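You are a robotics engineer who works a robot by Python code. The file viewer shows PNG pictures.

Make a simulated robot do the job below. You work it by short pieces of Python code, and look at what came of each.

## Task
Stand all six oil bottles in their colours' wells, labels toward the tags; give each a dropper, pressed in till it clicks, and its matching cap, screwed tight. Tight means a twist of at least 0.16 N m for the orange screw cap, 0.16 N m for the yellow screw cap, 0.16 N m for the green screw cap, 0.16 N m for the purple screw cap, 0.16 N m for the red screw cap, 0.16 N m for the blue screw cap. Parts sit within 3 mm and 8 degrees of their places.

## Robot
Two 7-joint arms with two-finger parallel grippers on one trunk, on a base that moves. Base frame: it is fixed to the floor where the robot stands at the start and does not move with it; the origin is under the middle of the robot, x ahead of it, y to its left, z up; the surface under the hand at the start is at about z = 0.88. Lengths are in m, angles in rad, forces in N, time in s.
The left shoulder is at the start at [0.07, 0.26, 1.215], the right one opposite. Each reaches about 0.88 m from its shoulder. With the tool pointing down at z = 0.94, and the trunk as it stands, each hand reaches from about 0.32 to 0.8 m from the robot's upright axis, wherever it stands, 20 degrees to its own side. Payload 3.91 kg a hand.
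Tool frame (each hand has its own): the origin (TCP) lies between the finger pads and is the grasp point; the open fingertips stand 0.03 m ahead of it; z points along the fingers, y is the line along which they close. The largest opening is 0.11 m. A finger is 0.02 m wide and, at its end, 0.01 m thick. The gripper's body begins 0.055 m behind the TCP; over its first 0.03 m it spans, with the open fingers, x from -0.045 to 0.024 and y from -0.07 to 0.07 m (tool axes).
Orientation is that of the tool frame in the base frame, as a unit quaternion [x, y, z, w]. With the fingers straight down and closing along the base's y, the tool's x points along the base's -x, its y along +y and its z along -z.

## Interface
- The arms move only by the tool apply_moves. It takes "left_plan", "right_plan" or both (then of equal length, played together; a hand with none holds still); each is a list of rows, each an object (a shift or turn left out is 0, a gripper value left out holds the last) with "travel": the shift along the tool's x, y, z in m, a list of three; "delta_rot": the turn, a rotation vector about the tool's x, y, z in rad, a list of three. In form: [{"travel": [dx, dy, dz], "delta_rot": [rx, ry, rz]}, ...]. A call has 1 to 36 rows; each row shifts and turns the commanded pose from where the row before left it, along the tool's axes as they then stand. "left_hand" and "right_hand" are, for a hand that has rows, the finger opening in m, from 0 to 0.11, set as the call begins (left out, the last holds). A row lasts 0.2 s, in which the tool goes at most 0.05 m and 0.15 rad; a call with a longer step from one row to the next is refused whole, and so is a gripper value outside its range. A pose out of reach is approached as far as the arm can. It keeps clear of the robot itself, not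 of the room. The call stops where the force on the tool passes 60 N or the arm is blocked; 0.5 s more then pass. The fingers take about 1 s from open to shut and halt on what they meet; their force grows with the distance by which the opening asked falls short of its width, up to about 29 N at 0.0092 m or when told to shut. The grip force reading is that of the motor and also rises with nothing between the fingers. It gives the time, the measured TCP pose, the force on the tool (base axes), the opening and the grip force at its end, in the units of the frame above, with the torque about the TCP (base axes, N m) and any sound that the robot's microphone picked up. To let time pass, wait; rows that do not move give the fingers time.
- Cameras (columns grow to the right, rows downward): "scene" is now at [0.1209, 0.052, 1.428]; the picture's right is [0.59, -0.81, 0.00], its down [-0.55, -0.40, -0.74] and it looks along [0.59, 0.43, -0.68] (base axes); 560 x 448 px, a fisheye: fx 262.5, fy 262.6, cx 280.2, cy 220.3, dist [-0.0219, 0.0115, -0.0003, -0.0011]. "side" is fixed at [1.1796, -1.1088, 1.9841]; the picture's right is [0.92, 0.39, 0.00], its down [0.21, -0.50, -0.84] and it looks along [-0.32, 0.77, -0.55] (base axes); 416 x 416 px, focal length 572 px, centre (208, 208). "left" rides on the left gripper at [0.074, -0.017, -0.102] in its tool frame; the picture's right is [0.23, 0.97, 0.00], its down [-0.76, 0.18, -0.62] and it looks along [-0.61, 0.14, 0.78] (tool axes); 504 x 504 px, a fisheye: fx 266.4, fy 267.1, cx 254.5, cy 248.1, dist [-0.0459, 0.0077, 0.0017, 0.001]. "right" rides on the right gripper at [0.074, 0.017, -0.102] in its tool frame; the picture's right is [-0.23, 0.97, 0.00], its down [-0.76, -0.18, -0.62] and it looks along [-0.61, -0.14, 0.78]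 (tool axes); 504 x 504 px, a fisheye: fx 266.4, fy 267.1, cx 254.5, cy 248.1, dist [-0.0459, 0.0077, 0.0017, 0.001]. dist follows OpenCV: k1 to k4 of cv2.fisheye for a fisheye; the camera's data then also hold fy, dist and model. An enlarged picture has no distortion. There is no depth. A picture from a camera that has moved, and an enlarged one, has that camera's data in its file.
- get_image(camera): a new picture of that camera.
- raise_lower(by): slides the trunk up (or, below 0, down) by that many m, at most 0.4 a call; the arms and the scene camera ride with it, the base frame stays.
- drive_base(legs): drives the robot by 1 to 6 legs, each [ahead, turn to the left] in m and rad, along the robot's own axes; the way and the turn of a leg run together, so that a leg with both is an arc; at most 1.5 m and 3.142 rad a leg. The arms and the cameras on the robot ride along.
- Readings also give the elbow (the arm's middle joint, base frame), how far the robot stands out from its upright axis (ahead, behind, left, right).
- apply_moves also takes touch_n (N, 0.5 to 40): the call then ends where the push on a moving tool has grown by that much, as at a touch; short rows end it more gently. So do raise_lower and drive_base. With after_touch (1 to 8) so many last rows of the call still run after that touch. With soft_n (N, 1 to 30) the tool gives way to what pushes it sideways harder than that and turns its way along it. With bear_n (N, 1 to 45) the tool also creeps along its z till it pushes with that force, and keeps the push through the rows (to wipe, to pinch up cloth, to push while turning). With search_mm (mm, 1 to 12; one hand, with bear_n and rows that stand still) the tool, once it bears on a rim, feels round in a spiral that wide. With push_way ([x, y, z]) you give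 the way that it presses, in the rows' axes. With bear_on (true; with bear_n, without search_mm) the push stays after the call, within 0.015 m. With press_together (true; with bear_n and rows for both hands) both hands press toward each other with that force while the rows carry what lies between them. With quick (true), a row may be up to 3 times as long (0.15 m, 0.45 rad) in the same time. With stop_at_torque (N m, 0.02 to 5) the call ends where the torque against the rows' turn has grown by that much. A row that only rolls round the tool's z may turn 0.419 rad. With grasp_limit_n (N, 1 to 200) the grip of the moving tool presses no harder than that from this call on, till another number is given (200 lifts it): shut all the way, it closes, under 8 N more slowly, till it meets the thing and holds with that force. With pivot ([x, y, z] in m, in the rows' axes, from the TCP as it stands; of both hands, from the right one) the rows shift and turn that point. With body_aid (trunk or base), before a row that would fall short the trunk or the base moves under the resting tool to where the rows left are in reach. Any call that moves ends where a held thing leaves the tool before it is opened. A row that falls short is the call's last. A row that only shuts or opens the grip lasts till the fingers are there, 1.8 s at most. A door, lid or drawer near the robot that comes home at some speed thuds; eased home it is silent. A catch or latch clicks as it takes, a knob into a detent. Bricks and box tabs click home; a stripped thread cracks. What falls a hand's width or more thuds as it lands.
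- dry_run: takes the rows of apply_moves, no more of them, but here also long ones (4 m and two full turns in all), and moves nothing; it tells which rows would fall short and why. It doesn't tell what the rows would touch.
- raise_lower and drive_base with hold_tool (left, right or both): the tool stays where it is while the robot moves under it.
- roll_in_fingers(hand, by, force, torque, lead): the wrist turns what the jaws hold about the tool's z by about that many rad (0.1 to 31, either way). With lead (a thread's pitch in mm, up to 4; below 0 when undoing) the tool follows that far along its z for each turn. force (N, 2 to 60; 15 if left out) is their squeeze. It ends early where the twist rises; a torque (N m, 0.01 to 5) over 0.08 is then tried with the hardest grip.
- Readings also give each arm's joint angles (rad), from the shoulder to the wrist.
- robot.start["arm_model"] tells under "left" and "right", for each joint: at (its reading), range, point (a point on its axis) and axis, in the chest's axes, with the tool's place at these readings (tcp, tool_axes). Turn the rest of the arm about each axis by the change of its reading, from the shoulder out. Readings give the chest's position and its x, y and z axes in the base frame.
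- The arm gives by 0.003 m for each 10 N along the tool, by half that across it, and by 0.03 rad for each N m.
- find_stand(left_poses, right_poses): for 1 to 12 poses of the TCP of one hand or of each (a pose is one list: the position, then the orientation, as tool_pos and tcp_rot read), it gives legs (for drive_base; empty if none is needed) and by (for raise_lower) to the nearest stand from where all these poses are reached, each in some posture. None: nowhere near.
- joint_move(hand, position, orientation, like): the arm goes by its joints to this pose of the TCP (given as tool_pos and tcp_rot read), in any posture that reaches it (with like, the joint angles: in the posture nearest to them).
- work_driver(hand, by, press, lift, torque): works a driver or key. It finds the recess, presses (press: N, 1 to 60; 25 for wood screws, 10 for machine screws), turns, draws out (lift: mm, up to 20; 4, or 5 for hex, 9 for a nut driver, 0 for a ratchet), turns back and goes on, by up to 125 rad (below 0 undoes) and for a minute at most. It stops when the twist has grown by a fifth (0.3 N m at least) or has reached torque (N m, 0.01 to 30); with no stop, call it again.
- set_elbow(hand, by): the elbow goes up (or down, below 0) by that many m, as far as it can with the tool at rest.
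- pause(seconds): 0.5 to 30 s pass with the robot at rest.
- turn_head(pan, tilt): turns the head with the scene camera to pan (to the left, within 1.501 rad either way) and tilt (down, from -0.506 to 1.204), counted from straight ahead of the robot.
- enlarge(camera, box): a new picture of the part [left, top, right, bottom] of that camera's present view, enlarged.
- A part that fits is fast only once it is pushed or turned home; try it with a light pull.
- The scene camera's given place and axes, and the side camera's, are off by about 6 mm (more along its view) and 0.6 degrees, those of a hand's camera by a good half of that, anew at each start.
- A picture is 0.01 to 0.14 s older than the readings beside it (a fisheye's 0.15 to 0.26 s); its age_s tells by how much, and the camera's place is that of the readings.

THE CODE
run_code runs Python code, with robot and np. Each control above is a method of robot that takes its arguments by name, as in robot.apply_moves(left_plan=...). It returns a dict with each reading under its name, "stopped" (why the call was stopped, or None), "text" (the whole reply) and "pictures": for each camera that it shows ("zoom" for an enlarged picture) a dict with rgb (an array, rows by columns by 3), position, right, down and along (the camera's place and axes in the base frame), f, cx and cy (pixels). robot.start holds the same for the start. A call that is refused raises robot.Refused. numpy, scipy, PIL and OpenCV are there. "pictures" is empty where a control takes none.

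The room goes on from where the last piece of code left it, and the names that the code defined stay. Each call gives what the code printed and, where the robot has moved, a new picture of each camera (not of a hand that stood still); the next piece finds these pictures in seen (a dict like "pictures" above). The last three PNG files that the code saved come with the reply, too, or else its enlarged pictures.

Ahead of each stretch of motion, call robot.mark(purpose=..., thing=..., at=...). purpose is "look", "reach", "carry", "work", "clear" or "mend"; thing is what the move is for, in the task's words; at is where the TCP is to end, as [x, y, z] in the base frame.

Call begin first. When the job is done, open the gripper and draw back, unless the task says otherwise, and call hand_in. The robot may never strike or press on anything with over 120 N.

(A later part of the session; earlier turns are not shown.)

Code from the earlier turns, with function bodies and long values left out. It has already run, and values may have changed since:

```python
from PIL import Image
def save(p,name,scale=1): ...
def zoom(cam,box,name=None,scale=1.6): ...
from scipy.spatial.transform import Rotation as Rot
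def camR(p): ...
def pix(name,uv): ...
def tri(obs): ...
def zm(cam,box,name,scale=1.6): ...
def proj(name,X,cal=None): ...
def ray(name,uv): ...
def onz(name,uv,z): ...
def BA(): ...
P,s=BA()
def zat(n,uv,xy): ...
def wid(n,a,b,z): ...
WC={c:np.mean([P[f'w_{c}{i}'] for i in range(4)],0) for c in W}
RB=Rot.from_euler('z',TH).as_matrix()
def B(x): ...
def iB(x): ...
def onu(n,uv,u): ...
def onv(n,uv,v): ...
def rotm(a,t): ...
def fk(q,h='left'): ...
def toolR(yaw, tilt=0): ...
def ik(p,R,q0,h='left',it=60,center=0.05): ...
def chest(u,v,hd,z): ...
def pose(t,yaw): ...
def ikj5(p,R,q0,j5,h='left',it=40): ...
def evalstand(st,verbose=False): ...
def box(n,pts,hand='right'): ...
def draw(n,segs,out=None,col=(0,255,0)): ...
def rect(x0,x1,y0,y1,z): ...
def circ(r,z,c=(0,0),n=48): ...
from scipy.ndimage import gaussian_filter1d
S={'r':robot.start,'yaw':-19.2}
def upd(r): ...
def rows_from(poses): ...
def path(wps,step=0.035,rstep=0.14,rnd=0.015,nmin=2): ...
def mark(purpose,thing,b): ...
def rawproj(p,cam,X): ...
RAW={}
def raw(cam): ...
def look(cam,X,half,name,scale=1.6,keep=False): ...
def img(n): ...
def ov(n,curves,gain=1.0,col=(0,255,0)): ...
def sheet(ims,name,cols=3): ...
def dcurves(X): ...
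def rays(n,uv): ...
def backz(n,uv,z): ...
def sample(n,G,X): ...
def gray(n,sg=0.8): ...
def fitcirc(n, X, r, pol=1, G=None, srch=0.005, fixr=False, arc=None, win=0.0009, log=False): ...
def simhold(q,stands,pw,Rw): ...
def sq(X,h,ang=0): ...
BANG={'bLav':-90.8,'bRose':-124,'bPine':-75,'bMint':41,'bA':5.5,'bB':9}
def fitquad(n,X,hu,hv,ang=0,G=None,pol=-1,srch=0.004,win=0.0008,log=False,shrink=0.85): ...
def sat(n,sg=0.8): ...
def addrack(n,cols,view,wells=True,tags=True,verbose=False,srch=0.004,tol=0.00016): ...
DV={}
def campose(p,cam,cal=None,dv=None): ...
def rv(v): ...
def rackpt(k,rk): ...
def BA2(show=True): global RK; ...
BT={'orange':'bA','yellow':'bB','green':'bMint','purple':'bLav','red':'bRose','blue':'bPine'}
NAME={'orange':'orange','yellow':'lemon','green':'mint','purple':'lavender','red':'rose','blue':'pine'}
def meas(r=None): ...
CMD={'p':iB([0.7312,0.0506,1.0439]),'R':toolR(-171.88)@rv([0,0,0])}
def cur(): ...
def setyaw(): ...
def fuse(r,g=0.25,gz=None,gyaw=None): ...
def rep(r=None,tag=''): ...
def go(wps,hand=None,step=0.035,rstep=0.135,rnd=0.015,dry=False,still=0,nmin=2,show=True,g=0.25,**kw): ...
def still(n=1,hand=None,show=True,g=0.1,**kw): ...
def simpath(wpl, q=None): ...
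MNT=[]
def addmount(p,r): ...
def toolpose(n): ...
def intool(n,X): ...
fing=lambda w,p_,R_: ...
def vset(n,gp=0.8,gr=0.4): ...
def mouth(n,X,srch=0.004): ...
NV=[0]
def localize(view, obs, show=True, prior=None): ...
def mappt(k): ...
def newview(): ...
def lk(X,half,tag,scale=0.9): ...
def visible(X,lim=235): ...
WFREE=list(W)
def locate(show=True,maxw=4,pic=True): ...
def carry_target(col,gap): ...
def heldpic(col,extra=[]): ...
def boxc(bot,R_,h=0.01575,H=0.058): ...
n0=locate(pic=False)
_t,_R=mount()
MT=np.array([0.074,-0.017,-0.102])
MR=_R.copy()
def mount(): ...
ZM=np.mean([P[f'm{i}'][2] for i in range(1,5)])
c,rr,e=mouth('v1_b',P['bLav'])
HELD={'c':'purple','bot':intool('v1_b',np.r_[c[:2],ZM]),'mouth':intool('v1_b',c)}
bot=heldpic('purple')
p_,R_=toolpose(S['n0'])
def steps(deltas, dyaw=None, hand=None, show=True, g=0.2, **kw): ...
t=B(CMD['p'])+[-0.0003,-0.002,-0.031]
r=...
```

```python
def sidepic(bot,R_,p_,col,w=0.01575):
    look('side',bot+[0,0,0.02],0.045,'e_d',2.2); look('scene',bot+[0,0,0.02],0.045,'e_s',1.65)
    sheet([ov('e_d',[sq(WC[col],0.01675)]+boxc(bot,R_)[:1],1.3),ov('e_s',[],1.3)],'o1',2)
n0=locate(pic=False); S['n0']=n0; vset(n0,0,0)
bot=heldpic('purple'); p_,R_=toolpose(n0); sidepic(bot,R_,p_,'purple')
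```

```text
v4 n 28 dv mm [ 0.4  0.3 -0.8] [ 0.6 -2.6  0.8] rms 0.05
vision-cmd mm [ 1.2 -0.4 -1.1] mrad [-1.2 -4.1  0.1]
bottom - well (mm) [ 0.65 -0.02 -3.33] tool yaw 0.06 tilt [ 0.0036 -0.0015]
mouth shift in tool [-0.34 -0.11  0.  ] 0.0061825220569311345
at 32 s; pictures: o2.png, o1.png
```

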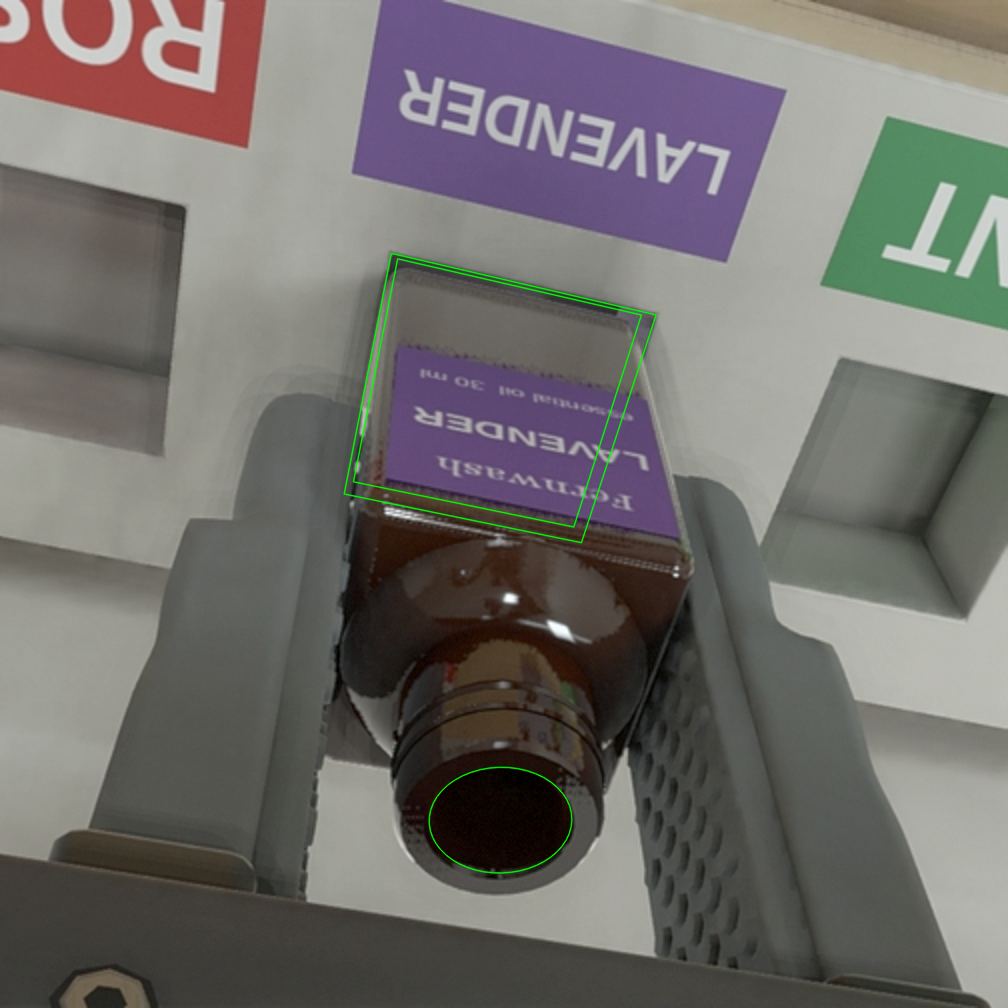

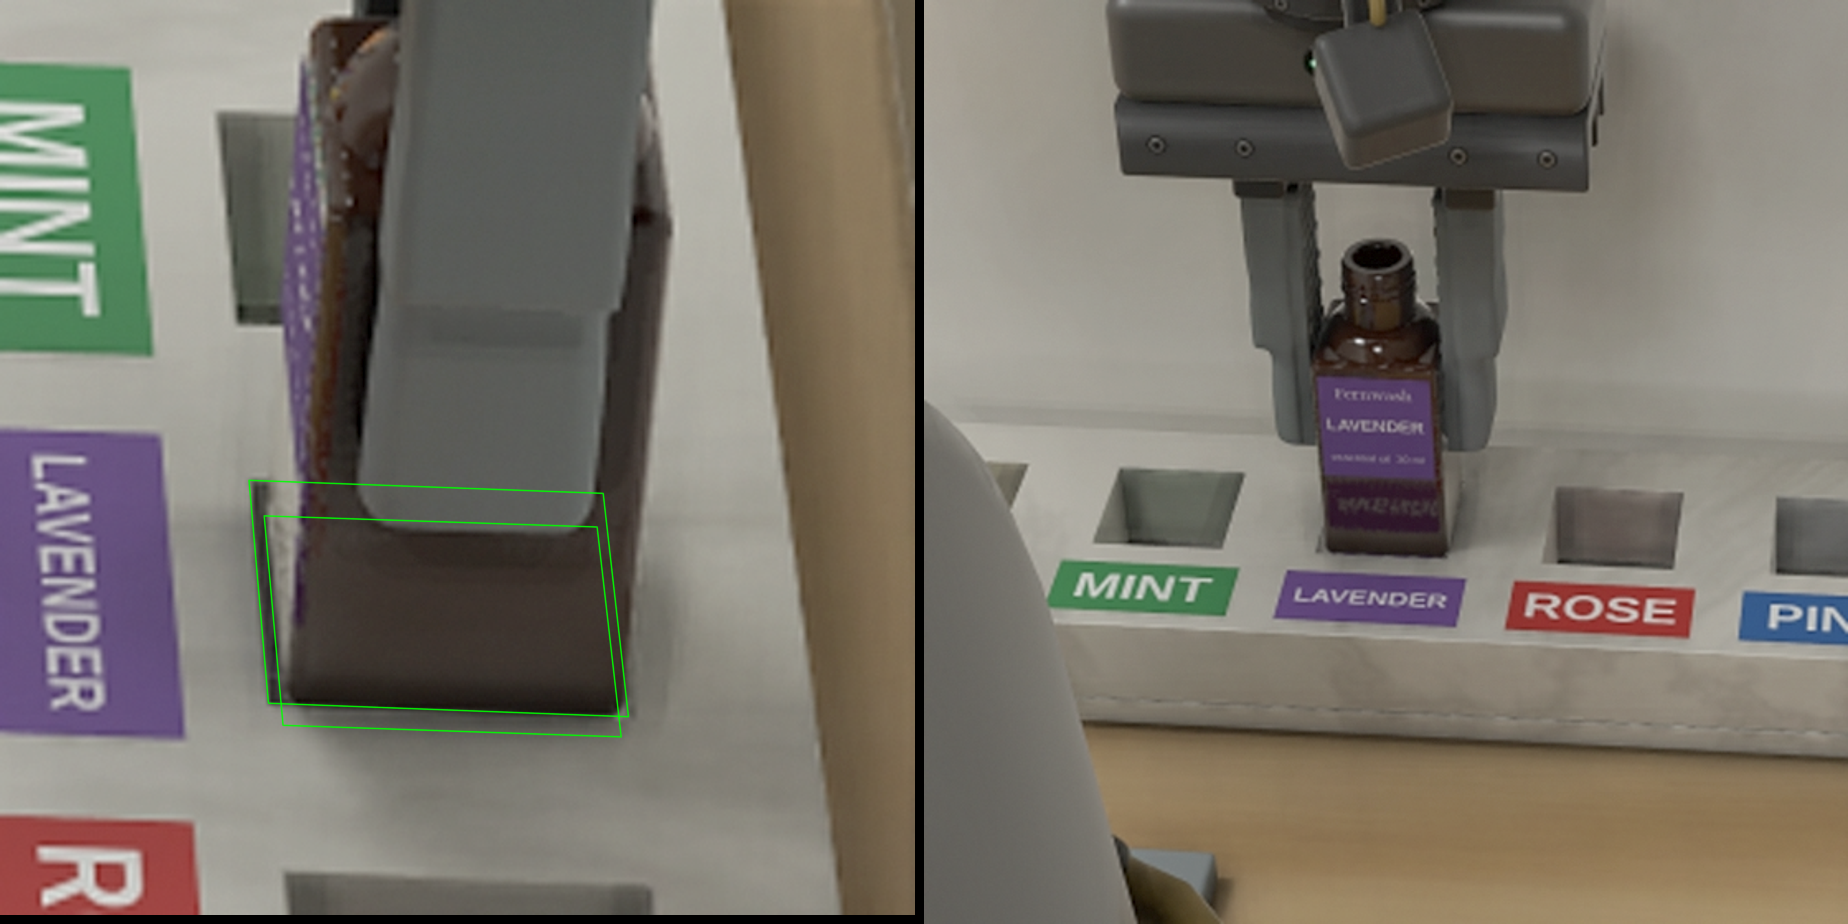

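```python
vset(n0,1.0,0.3)
r=steps([(-0.001,0,-0.002),(0,0,-0.004),(0,0,-0.005),(0,0,-0.005),(0,0,-0.003)]+[(0,0,-0.0015)]*7,touch_n=4)
n0=locate(pic=False); S['n0']=n0; vset(n0,0.8,0.3)
bot=heldpic('purple')
```

```text
vision-cmd mm [ 1.2 -0.4 -1.1] mrad [-1.2 -4.1  0.1]
 t 34.4 cmd [ 0.917  -0.0949  0.9501] yaw 0.04 inn [-1.8  1.5  8.1] [-2.  0. -1.] F [ 1.8 -0.6 -1.7] T [ 0.   -0.12 -0.03] w 0.0315 ff 28.5 stop stopped in row 9 (left hand): the force on the tool changed by as much as was asked; the commanded pose now lies on the row's line, as far along as the tool got
   q [-0.304, 1.831, -0.23, 1.236, -1.124, 0.407, 2.409] elbow [ 0.7  -0.    1.29] chest z 1.2149
   >> left joints allow a turn about the tool's z of: [6.283, -0.698] | stopped in row 9 (left hand): the force on the tool changed by as much as was asked; the commanded pose now lies on the row's line, as far along as the tool got
v5 n 24 dv mm [-0.6  0.9 -0.1] [ 0.5 -4.  -1.5] rms 0.07
vision-cmd mm [ 0.1 -0.3  0.1] mrad [-1.  -5.2  0.2]
bottom - well (mm) [ -0.51  -0.02 -24.72] tool yaw 0.05 tilt [ 0.0052 -0.0014]
mouth shift in tool [-0.33 -0.12  0.  ] 0.006185105998053808
at 34 s; pictures: scene, left, side, o2.png
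```

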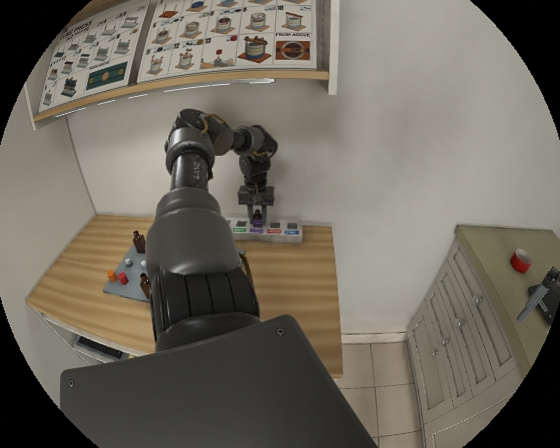

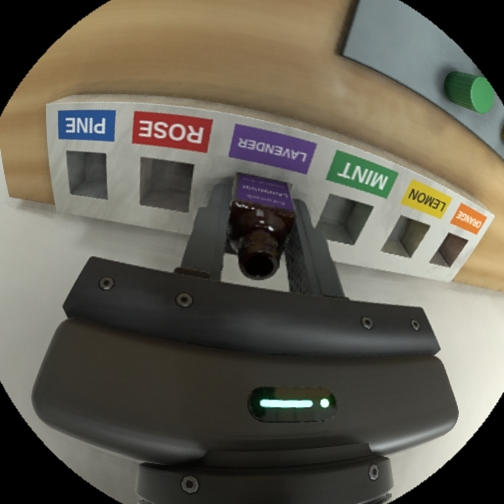

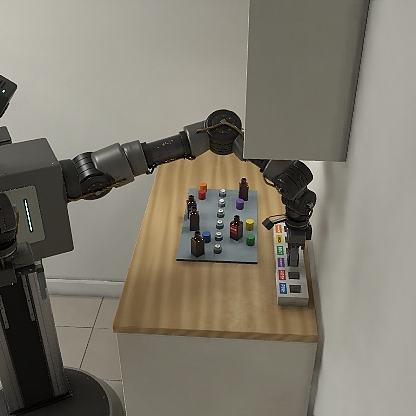

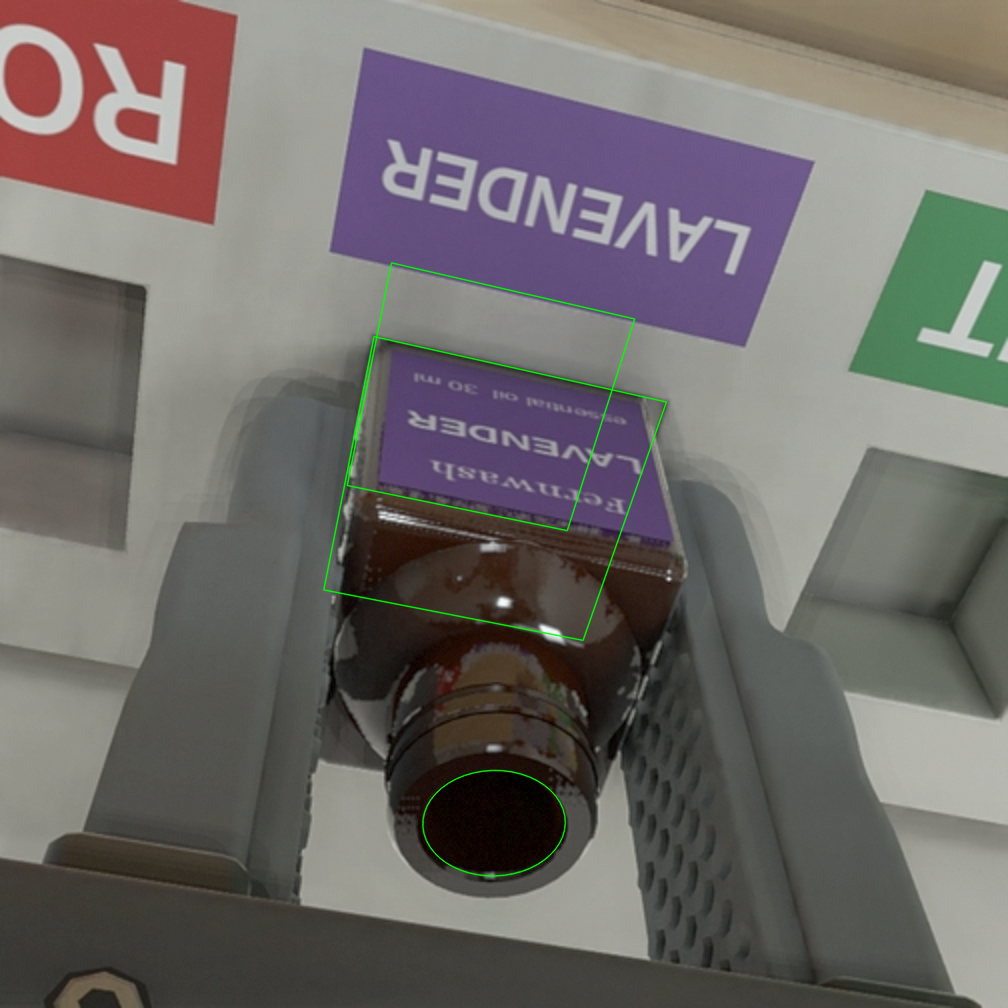

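```python
WFREE.remove('purple')
def pickyaw(col): return (BANG[BT[col]]-180)%360-360
def release_and_reach(prev,col,via,dry=False,rstep=0.22):
    p=B(CMD['p']); b=B(P[BT[col]]); y=pickyaw(col)
    wp=[(p[0]-0.002,p[1],1.008,0),(0.87,p[1]+0.1*(b[1]-p[1]),1.018,-25)]+via+[(b[0],b[1],1.008,y),(b[0],b[1],0.951,y)]
    if dry: simpath(wp); go(wp,rstep=rstep,dry=True); return
    mark('clear',NAME[prev]+' oil bottle',p)
    still(1,hand=0.052,show=False)
    mark('reach',NAME[col]+' oil bottle',wp[-1])
    return go(wp,rstep=rstep)
release_and_reach('purple','red',[(0.79,0.02,1.018,-170)],dry=True)
```

```text
[ 0.9151 -0.0952  1.008   0.    ] [-0.2   1.91 -0.28  1.24 -1.21  0.47  2.39] marg 0.25 elbow [ 0.69 -0.01  1.33] J5 [ 0.89 -0.12  1.27]
[  0.87    -0.0798   1.018  -25.    ] [ 0.16  1.98 -0.61  1.51 -1.16  0.42  2.08] marg 0.25 elbow [0.67 0.04 1.35] J5 [ 0.84 -0.1   1.28]
[   0.79     0.02     1.018 -170.   ] [ 0.22  2.3  -1.23  1.85 -0.53  0.47 -0.33] marg 0.27 elbow [0.6  0.05 1.44] J5 [0.76 0.   1.28]
[   0.7471    0.0579    1.008  -304.    ] [ 0.01  2.38 -1.48  1.96 -0.07  0.42 -2.63] marg 0.18 elbow [0.6  0.   1.47] J5 [0.72 0.04 1.27]
[   0.7471    0.0579    0.951  -304.    ] [ 0.    2.24 -1.48  1.94 -0.07  0.3  -2.63] marg 0.19 elbow [0.63 0.02 1.43] J5 [0.73 0.05 1.22]
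30 every row is in reach
at 34 s; pictures: scene, side
```

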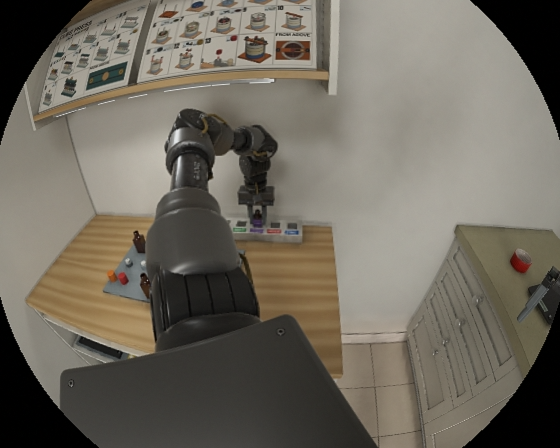

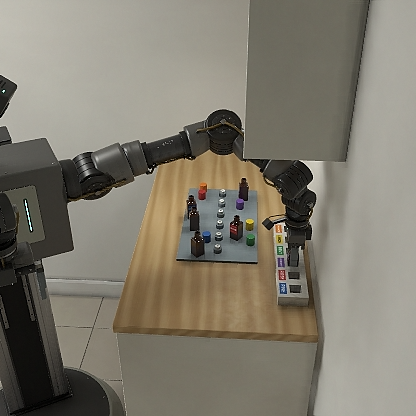

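```python
r=release_and_reach('purple','red',[(0.79,0.02,1.018,-170)])
def check_bottle(col,closed=False):
    k=BT[col]; n0=locate(pic=False); S['n0']=n0
    if n0: vset(n0,0.9,0.3)
    n=lk(P[k]-[0,0,0.025],0.04,'b',1.4); c,rr,e=mouth(n,P[k]); p_,R_=toolpose(n)
    print('mouth',B(c),round(rr,5),'map',B(P[k]),'in tool mm',(intool(n,c)*1000).round(2))
    a=S['yaw']+180
    Image.fromarray(ov(n,[circ(rr,c[2],c[:2]),sq(np.r_[c[:2],0.9445],0.01575,a),sq(np.r_[c[:2],ZM],0.01575,a)],1.5)).save('o2.png')
    return c,n
c,n=check_bottle('red')
```

```text
t 41.7 cmd [0.7467 0.0578 0.9511] yaw -303.97 inn [-1.4 -0.2  0.4] [1. 3. 2.] F [-0.5  0.3  0.1] T [-0.01  0.01  0.01] w 0.0526 ff 0.1 stop None
   q [0.01, 2.246, -1.485, 1.944, -0.082, 0.304, -2.634] elbow [0.63 0.02 1.43] chest z 1.2145
   >> left joints allow a turn about the tool's z of: [0.349, -5.934]
v6 n 19 dv mm [ 0.  -1.2 -0.7] [1.  0.3 1.4] rms 0.08
vision-cmd mm [-0.1 -0.7 -0.6] mrad [ 2.8 -1.6  2.2]
mouth [0.7469 0.0571 0.9674] 0.00586 map [0.7471 0.0579 0.9674] in tool mm [ -0.15  -0.28 -16.86]
at 42 s; pictures: scene, left, side, o2.png
```

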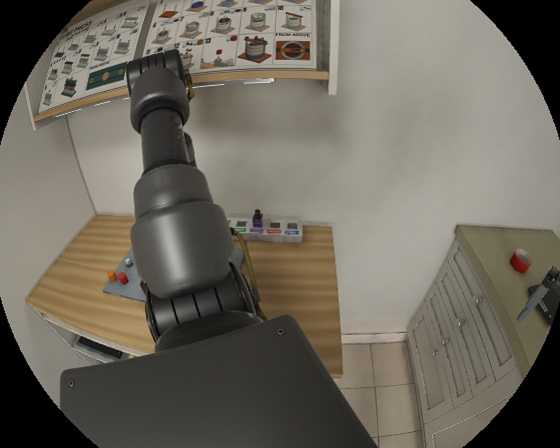

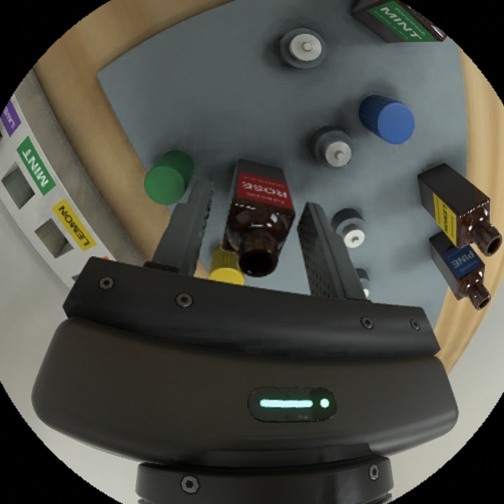

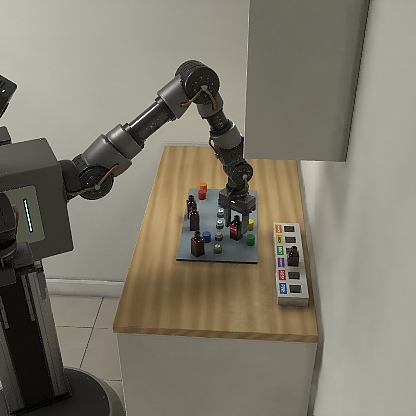

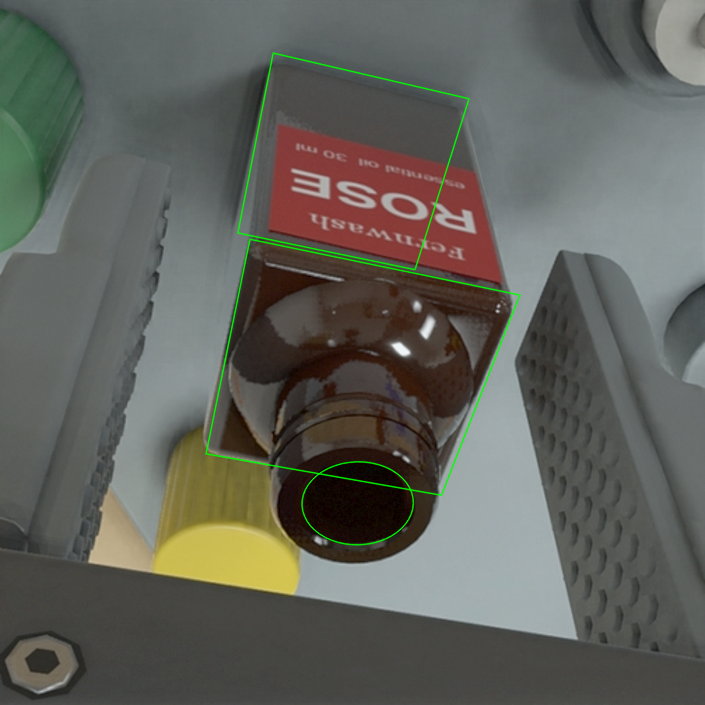

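```python
def frontedge(n,zt,x0):
    p_,R_=toolpose(n); G=np.log(gray(n,1.0)+5); ys=np.linspace(-0.011,0.011,23); t=np.linspace(-0.0035,0.0035,71)
    X=np.stack(np.broadcast_arrays((x0+0.0153+t)[None,:],ys[:,None],zt),-1)@R_.T+p_
    d=np.gradient(gaussian_filter1d(sample(n,G,X),1.5,axis=1),axis=1); k=np.abs(d.mean(0)).argmax(); return x0+0.0153+t[k],d.mean(0)[k]
def grip_bottle(col):
    k=BT[col]; r=still(2,hand=0.0,g=0.1)
    n0=locate(pic=False,show=False); vset(n0,0.7,0.3); n=lk(P[k]-[0,0,0.025],0.04,'b',1.4); c,rr,e=mouth(n,P[k])
    m=intool(n,c); bt=intool(n,np.r_[c[:2],ZM]); xe,st=frontedge(n,bt[2],bt[0]-0.0005)
    print('mouth',(m*1000).round(2),'bot',(bt*1000).round(2),'by edge',round((xe-0.0153)*1000,2),round(st,3))
    x=xe-0.0153 if abs(xe-0.0153-bt[0])<0.002 else bt[0]-0.0007
    HELD.update(c=col,mouth=m,bot=np.array([x,0.5*bt[1],bt[2]]),n=n)
    return r
def carry(col,via,rstep=0.21,gap=0.007):
    p=B(CMD['p']); t=carry_target(col,gap); y=S['yaw']
    wp=[(p[0],p[1],0.995,y)]+via+[(0.865,t[1],1.0,-12 if y<-20 else 0),(t[0]-0.004,t[1],t[2]+0.014,0),t]
    mark('carry',NAME[col]+' oil bottle',t); r=go(wp,rstep=rstep)
    n0=locate(pic=False); S['n0']=n0; vset(n0,1.0,0.2); return r
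def heldpic(col,scale=1.3):
    p_,R_=toolpose(S['n0']); bot=p_+R_@HELD['bot']
    n=lk(bot+[0,0,0.03],0.045,'b',scale)
    print('bottom - well (mm)',(B(bot-WC[col])*1000).round(2),'tool yaw',np.degrees(np.arctan2(-B(R_[:,0])[1],-B(R_[:,0])[0])).round(2),'tilt',B(R_[:,2])[:2])
    c,rr,e=mouth(n,p_+R_@HELD['mouth'],0.002); print('mouth shift in tool',((intool(n,c)-HELD['mouth'])*1000).round(2))
    ft=np.array(rect(-.01575,.01575,-.01575,.01575,0))@R_.T+bot
    look('side',bot+[0,0,0.01],0.035,'e_d',scale*504/416)
    sheet([ov(n,[ft,sq(WC[col],0.01675)],1.4),ov('e_d',[sq(WC[col],0.01675),ft],1.3)],'o2',2)
    return bot
grip_bottle('red')
carry('red',[(0.80,-0.06,1.0,-150),(0.835,-0.14,1.0,-70)])
bot=heldpic('red')
```

```text
t 42.7 cmd [0.7465 0.0572 0.9508] yaw -303.93 inn [-1.6  0.2  2.2] [0. 2. 1.] F [ 0.1 -0.3  0.3] T [-0.    0.02  0.02] w 0.0315 ff 28.9 stop None
   q [0.01, 2.246, -1.484, 1.941, -0.084, 0.309, -2.634] elbow [0.63 0.02 1.43] chest z 1.2145
   >> left joints allow a turn about the tool's z of: [0.349, -5.934]
vision-cmd mm [ 0.2 -0.2  0.7] mrad [ 2.3 -0.8  2.1]
mouth [ -0.32   0.31 -15.92] bot [-0.06  0.17 66.79] by edge -0.36 0.015
 t 49.2 cmd [ 0.9181 -0.1528  0.9848] yaw 0.05 inn [-0.9 -0.4  2. ] [-0. -2. -7.] F [ 0.8  0.1 -0.4] T [ 0.03 -0.02 -0.02] w 0.0315 ff 29.3 stop None
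   q [-0.499, 1.951, -0.054, 1.264, -1.101, 0.487, 2.538] elbow [ 0.7  -0.05  1.33] chest z 1.2142
   >> left joints allow a turn about the tool's z of: [6.283, -0.524]
v8 n 24 dv mm [-0.   0.3 -0.5] [ 1.6 -1.6  1.1] rms 0.04
vision-cmd mm [-0.6 -0.6 -0.1] mrad [ 0.4 -3.7 -2.7]
bottom - well (mm) [-0.57 -0.66  7.44] tool yaw -0.1 tilt [0.0042 0.0003]
mouth shift in tool [-0.54 -0.2   0.  ]
at 49 s; pictures: scene, left, side, o2.png
```

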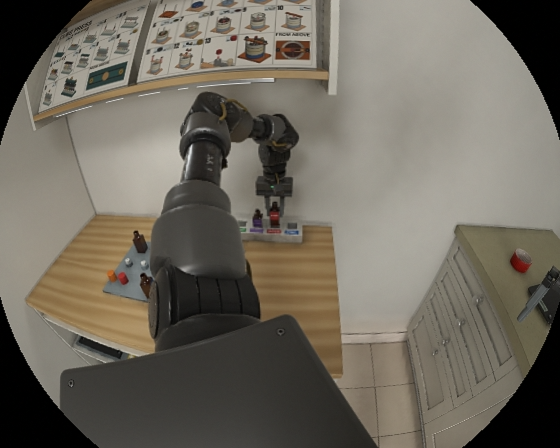

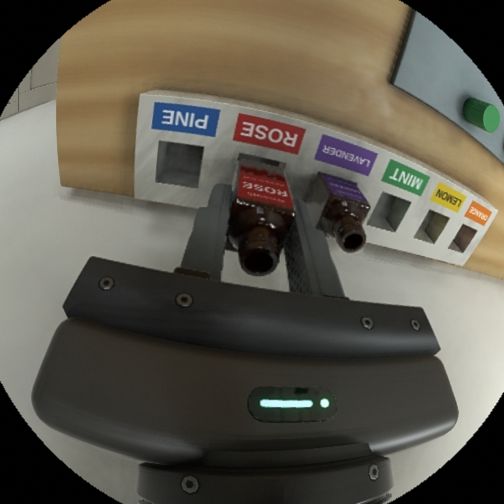

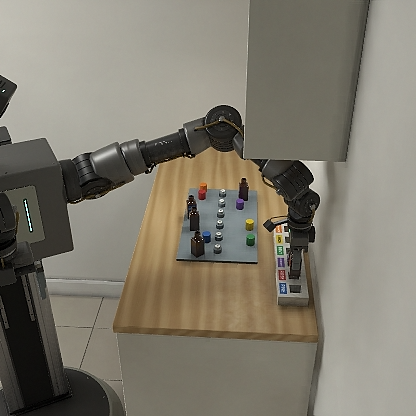

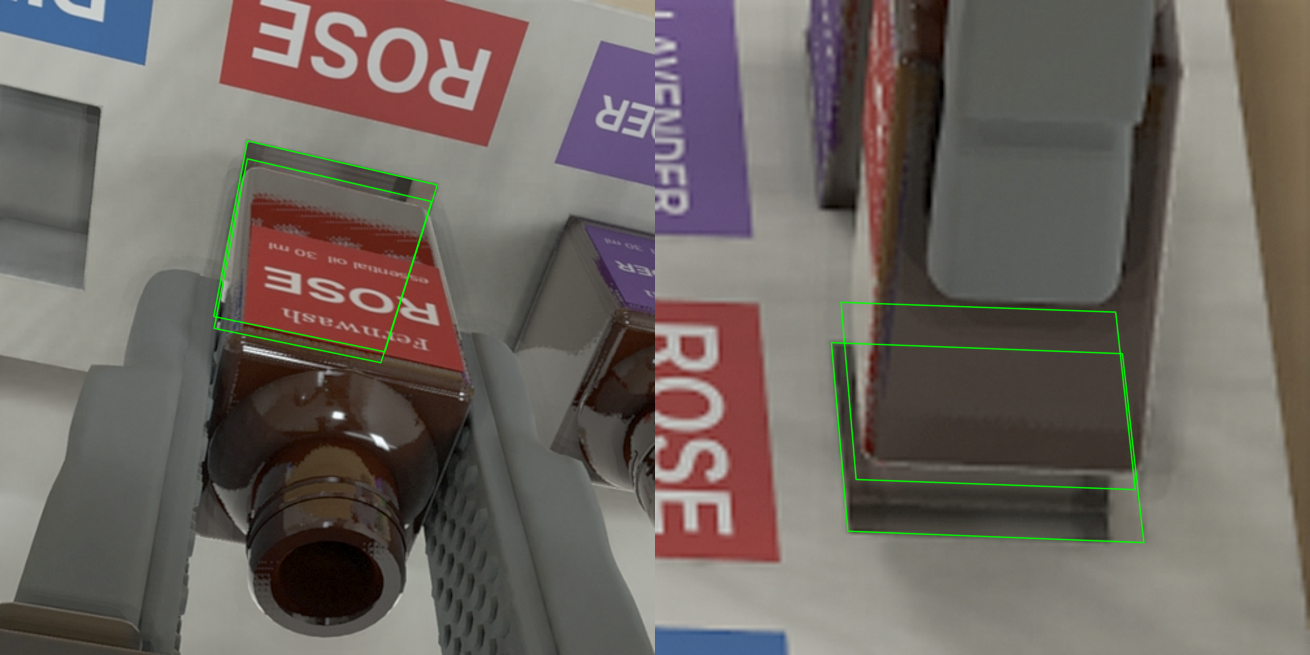

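```python
def insert(col,du=0.0006,dv=0.0):
    p_,R_=toolpose(S['n0']); e=B(p_+R_@HELD['bot']-WC[col])+[du,dv,0]
    D=e[2]+0.0247; mark('carry',NAME[col]+' oil bottle',B(CMD['p'])+[-e[0],-e[1],-D])
    n5=4; rest=D-0.0045-0.003-0.002
    d=[(-e[0],-e[1],-0.002),(0,0,-0.003)]+[(0,0,-rest/6)]*6+[(0,0,-0.0015)]*6
    r=steps(d,touch_n=5)
    n0=locate(pic=False,show=False); S['n0']=n0; vset(n0,0.8,0.2); p_,R_=toolpose(n0); e=B(p_+R_@HELD['bot']-WC[col]); print('bottom - well',(e*1000).round(2))
    if e[2]<-0.0235: WFREE.remove(col); return True
    return False
ok=insert('red'); print(ok)
if ok: release_and_reach('red','orange',[(0.82,0.06,1.018,-90),(0.78,0.24,1.018,-160)],dry=True)
```

```text
t 52.5 cmd [ 0.9173 -0.1527  0.9542] yaw -0.03 inn [-0.7  0.3  6.1] [ 2. -0. -5.] F [0.7 0.1 0.8] T [0.02 0.03 0.01] w 0.0315 ff 29.7 stop stopped in row 14 (left hand): the force on the tool changed by as much as was asked; the commanded pose now lies on the row's line, as far along as the tool got
   q [-0.597, 1.923, -0.012, 1.257, -1.038, 0.463, 2.56] elbow [ 0.71 -0.05  1.3 ] chest z 1.2142
   >> left joints allow a turn about the tool's z of: [6.283, -0.524] | stopped in row 14 (left hand): the force on the tool changed by as much as was asked; the commanded pose now lies on the row's line, as far along as the tool got
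vision-cmd mm [ 0.6  0.  -1.5] mrad [ 2.2 -3.6 -0.5]
bottom - well [ -0.14   0.25 -24.6 ]
True
[ 0.9158 -0.1527  1.008   0.    ] [-0.45  1.98 -0.07  1.26 -1.15  0.51  2.52] marg 0.32 elbow [ 0.7  -0.05  1.33] J5 [ 0.88 -0.17  1.27]
[  0.87    -0.1082   1.018  -25.    ] [ 0.05  1.97 -0.47  1.52 -1.18  0.41  2.13] marg 0.27 elbow [0.67 0.02 1.35] J5 [ 0.84 -0.13  1.28]
[  0.82    0.06    1.018 -90.   ] [ 0.38  2.21 -1.25  1.65 -0.75  0.53  0.86] marg 0.31 elbow [0.6  0.08 1.41] J5 [0.79 0.03 1.27]
[   0.78     0.24     1.018 -160.   ] [ 0.41  2.24 -1.87  1.4  -0.24  0.77 -0.5 ] marg 0.30 elbow [0.59 0.1  1.4 ] J5 [0.74 0.2  1.26]
[   0.7675    0.2922    1.008  -174.5   ] [ 0.49  2.19 -2.07  1.26 -0.1   0.84 -0.76] marg 0.33 elbow [0.59 0.12 1.38] J5 [0.73 0.25 1.25]
[   0.7675    0.2922    0.951  -174.5   ] [ 0.61  2.1  -2.17  1.24 -0.1   0.76 -0.76] marg 0.39 elbow [0.6  0.13 1.34] J5 [0.73 0.25 1.2 ]
20 every row is in reach
at 52 s; pictures: scene, left, side, 181_zoom.png, 182_zoom.png, 183_zoom.png
```

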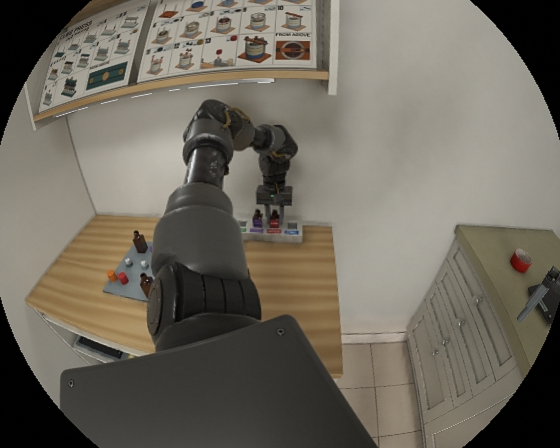

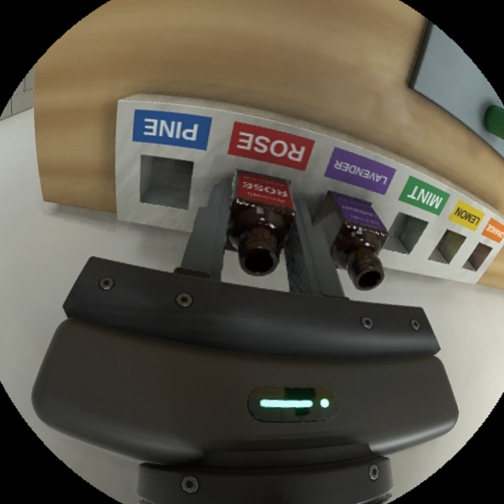

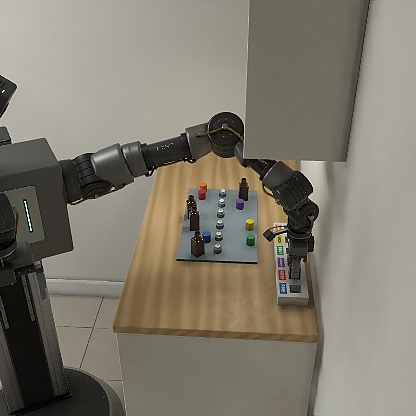

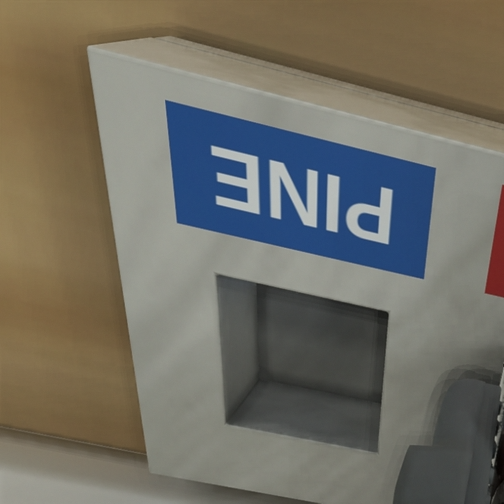

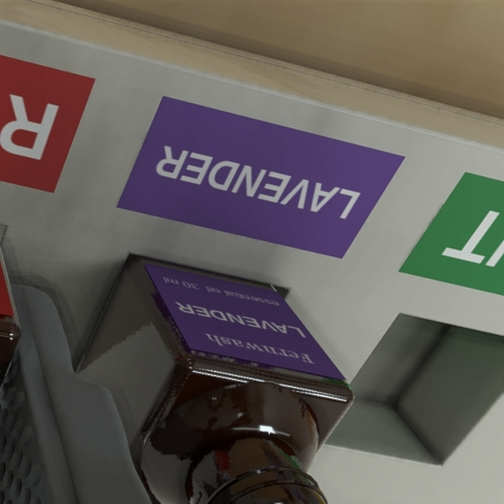

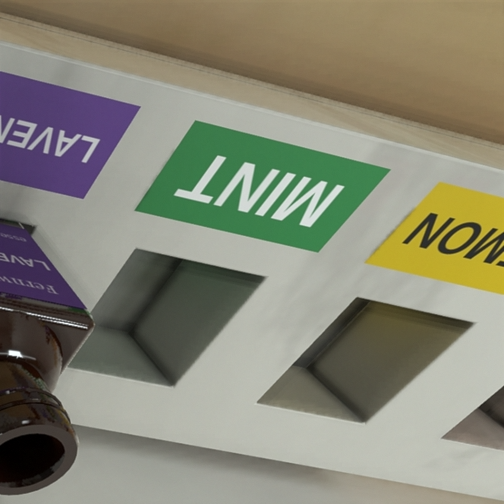

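```python
def release_and_reach(prev,col,via,dry=False,rstep=0.2):
    p=B(CMD['p']); b=B(P[BT[col]]); y=pickyaw(col)
    wp=[(p[0]-0.002,p[1],1.008,0),(0.87,p[1]+0.1*(b[1]-p[1]),1.015,-25)]+via+[(b[0],b[1],1.005,y),(b[0],b[1],0.951,y)]
    if dry: simpath(wp); go(wp,rstep=rstep,dry=True); return
    mark('clear',NAME[prev]+' oil bottle',p)
    still(1,hand=0.046,show=False)
    mark('reach',NAME[col]+' oil bottle',wp[-1])
    return go(wp,rstep=rstep)
r=release_and_reach('red','orange',[(0.82,0.06,1.015,-90),(0.78,0.24,1.015,-160)])
c,n=check_bottle('orange')
```

```text
t 57.8 cmd [0.7672 0.2926 0.9511] yaw -174.42 inn [-1.4  1.4  0.4] [2. 4. 6.] F [-0.6 -0.5  0.2] T [ 0.01  0.01 -0.01] w 0.0465 ff 0.0 stop None
   q [0.616, 2.101, -2.173, 1.232, -0.113, 0.766, -0.768] elbow [0.6  0.13 1.34] chest z 1.2141
   >> left joints allow a turn about the tool's z of: [2.967, -4.712]
v10 n 1 dv mm [-1.1 -1.   1.4] [-0.6  1.6  0.5] rms 0.01
vision-cmd mm [-1.  -0.5  0.8] mrad [-0.3  8.3  5.2]
mouth [0.7682 0.2924 0.9674] 0.00575 map [0.7675 0.2922 0.9674] in tool mm [  1.9   -0.19 -15.46]
at 58 s; pictures: scene, left, side, o2.png
```

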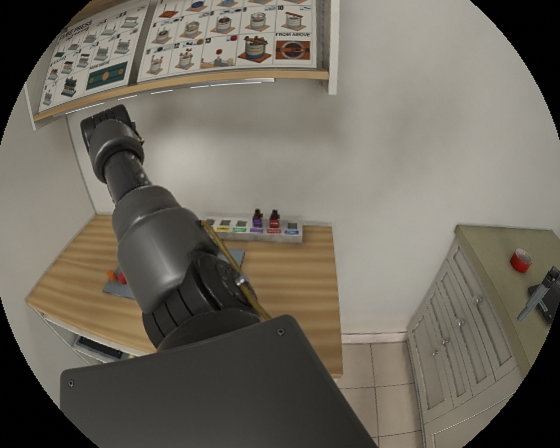

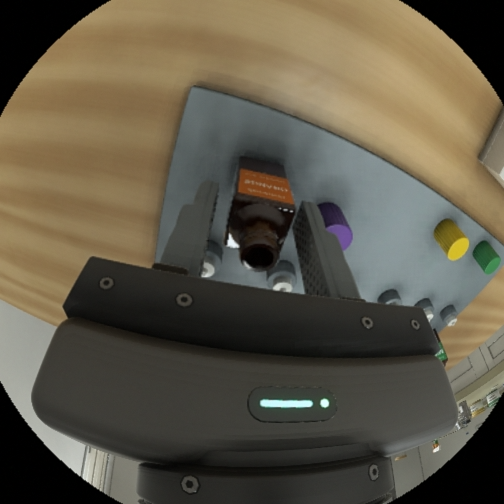

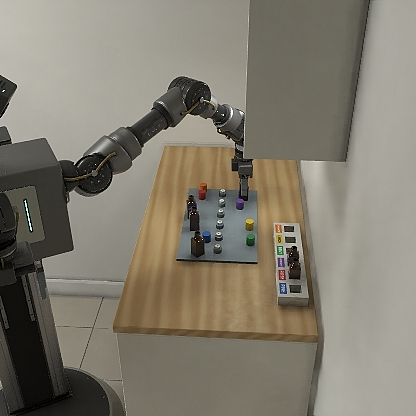

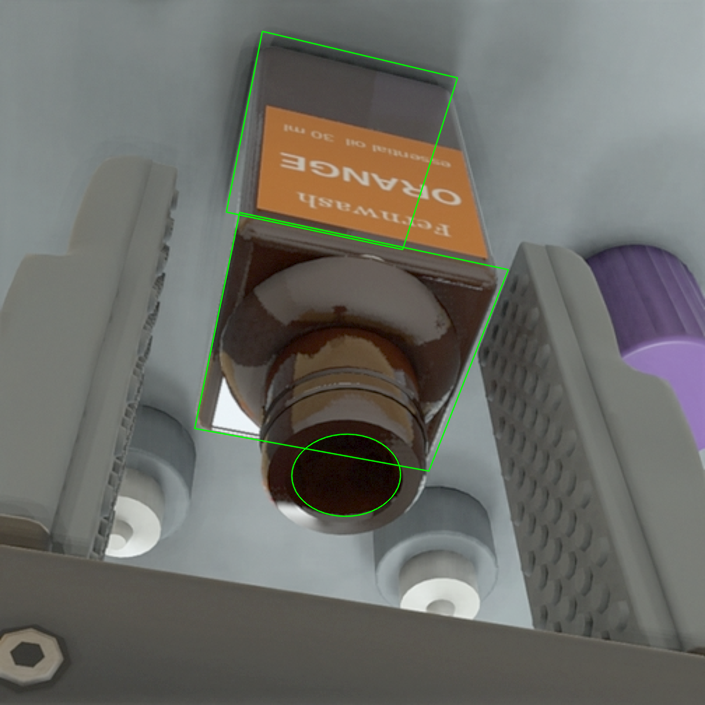

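```python
def side_u(bot,n='e_d'):
    G=np.log(gray(n,1.0)+5); t=np.linspace(-0.003,0.003,61); hs=np.linspace(0.004,0.016,13)
    X=bot+np.stack(np.broadcast_arrays((0.0155+t)[None,:],-0.0157,hs[:,None]),-1)@RB.T
    d=np.gradient(gaussian_filter1d(sample(n,G,X).mean(0),1.5)); return t[d.argmax()]
print('rose: side minus hand',side_u(bot))
grip_bottle('orange')
carry('orange',[(0.80,0.2,1.0,-110),(0.835,0.11,1.0,-50)])
bot=heldpic('orange'); du=side_u(bot); print('side minus hand',du)
```

```text
rose: side minus hand 0.0002999999999999999
 t 59.4 cmd [0.7663 0.2923 0.9518] yaw -174.36 inn [-0.1  1.6 -0.2] [ 0.  5. -6.] F [0.5 0.2 1. ] T [0. 0. 0.] w 0.0314 ff 28.9 stop None
   q [0.614, 2.101, -2.173, 1.232, -0.112, 0.766, -0.775] elbow [0.6  0.13 1.34] chest z 1.2141
   >> left joints allow a turn about the tool's z of: [2.967, -4.712]
nothing to locate by
Traceback (most recent call last):
  File "code40", line 7, in <module>
    grip_bottle('orange')
    ~~~~~~~~~~~^^^^^^^^^^
  File "code37", line 8, in grip_bottle
    n0=locate(pic=False,show=False); vset(n0,0.7,0.3); n=lk(P[k]-[0,0,0.025],0.04,'b',1.4); c,rr,e=mouth(n,P[k])
                                     ~~~~^^^^^^^^^^^^
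  File "code25", line 3, in vset
    p_,R_=toolpose(n); d=p_-CMD['p']; a=Rot.from_matrix(R_@CMD['R'].T).as_rotvec()
          ~~~~~~~~^^^
  File "code24", line 10, in toolpose
    p=Z[n]; t,Rm=mount(); o,R=campose(p,'left'); e=CAL['left']; Rn=R@rv(e[3:]).T; on=o-Rn@e[:3]; Rt=Rn@Rm.T; return on-Rt@t,Rt
      ~^^^
KeyError: None
at 59 s; pictures: scene, left, side, 194_zoom.png
```

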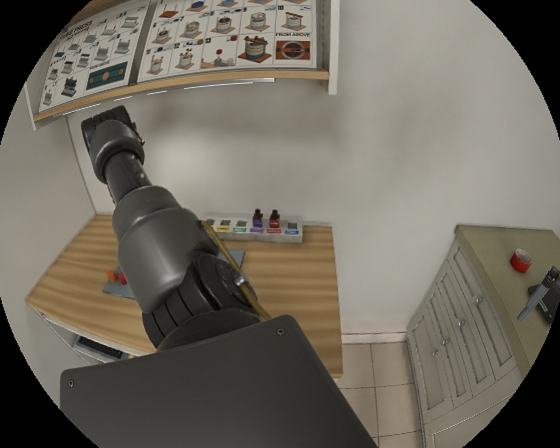

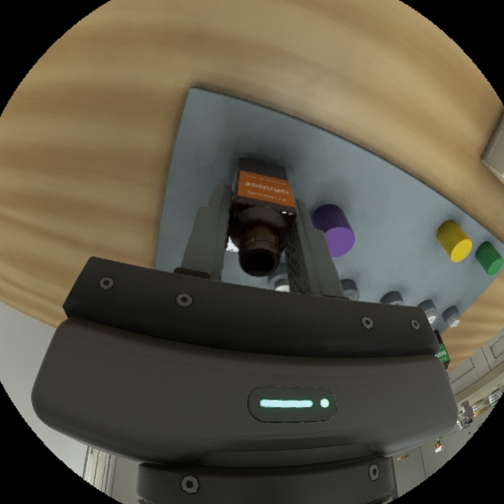

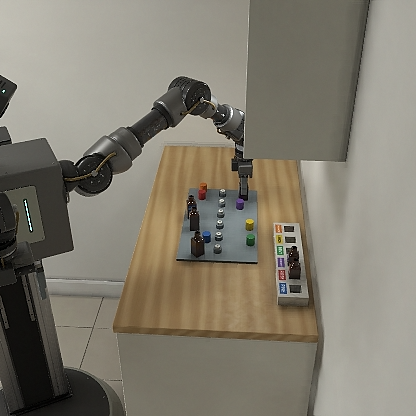

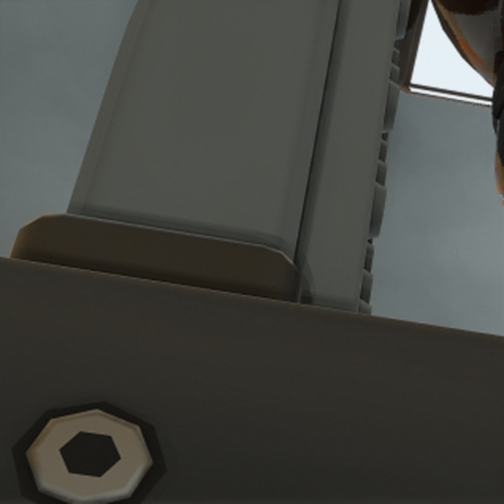

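```python
def newview():
    NV[0]+=1; v=f'v{NV[0]}'; S['view']=v; p=raw('left'); R=camR(p)
    o=CMD['p']+CMD['R']@MT; a=Rot.from_matrix(CMD['R']@MR@R.T).as_rotvec()
    DV[v]=np.r_[0.6*(o-np.array(p['position'])),0.3*a]; return v
def grip_bottle(col,close=True):
    k=BT[col]
    if close: still(2,hand=0.0,g=0.1)
    n0=locate(pic=False,show=False)
    if n0: vset(n0,0.6,0.1)
    n=lk(P[k]-[0,0,0.025],0.04,'b',1.4); c,rr,e=mouth(n,P[k])
    m=intool(n,c); bt=intool(n,np.r_[c[:2],ZM]); xe,st=frontedge(n,bt[2],bt[0]-0.0005)
    print('mouth',(m*1000).round(2),'bot',(bt*1000).round(2),'by edge',round((xe-0.0153)*1000,2),round(st,3))
    x=xe-0.0153 if abs(xe-0.0153-bt[0])<0.002 else bt[0]-0.0007
    HELD.update(c=col,mouth=m,bot=np.array([x,0.5*bt[1],bt[2]]),n=n)
grip_bottle('orange',False)
carry('orange',[(0.80,0.2,1.0,-110),(0.835,0.11,1.0,-50)])
bot=heldpic('orange'); du=side_u(bot); print('side minus hand',du)
```

```text
nothing to locate by
mouth [ -0.49   0.47 -15.74] bot [ 0.04  0.56 66.96] by edge 0.34 -0.072
 t 63.8 cmd [0.9184 0.0795 0.9844] yaw 0.08 inn [-0.9  1.6 -0.3] [-7. -3. -5.] F [ 0.6 -0.3 -1.9] T [0.   0.04 0.01] w 0.0314 ff 28.9 stop None
   q [0.353, 1.834, -0.967, 0.922, -1.216, 0.562, 1.923] elbow [0.67 0.05 1.29] chest z 1.2171
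   >> left joints allow a turn about the tool's z of: [6.283, -1.222]
v13 n 24 dv mm [-0.7 -1.1  0.3] [ 1.5 -2.2  3.4] rms 0.11
vision-cmd mm [-0.2  1.  -0.3] mrad [-4.3 -4.   0.9]
bottom - well (mm) [-0.1   0.97  6.61] tool yaw 0.13 tilt [ 0.0048 -0.0059]
mouth shift in tool [-0.54 -0.07  0.  ]
side minus hand -0.001
at 64 s; pictures: scene, left, side, o2.png
```

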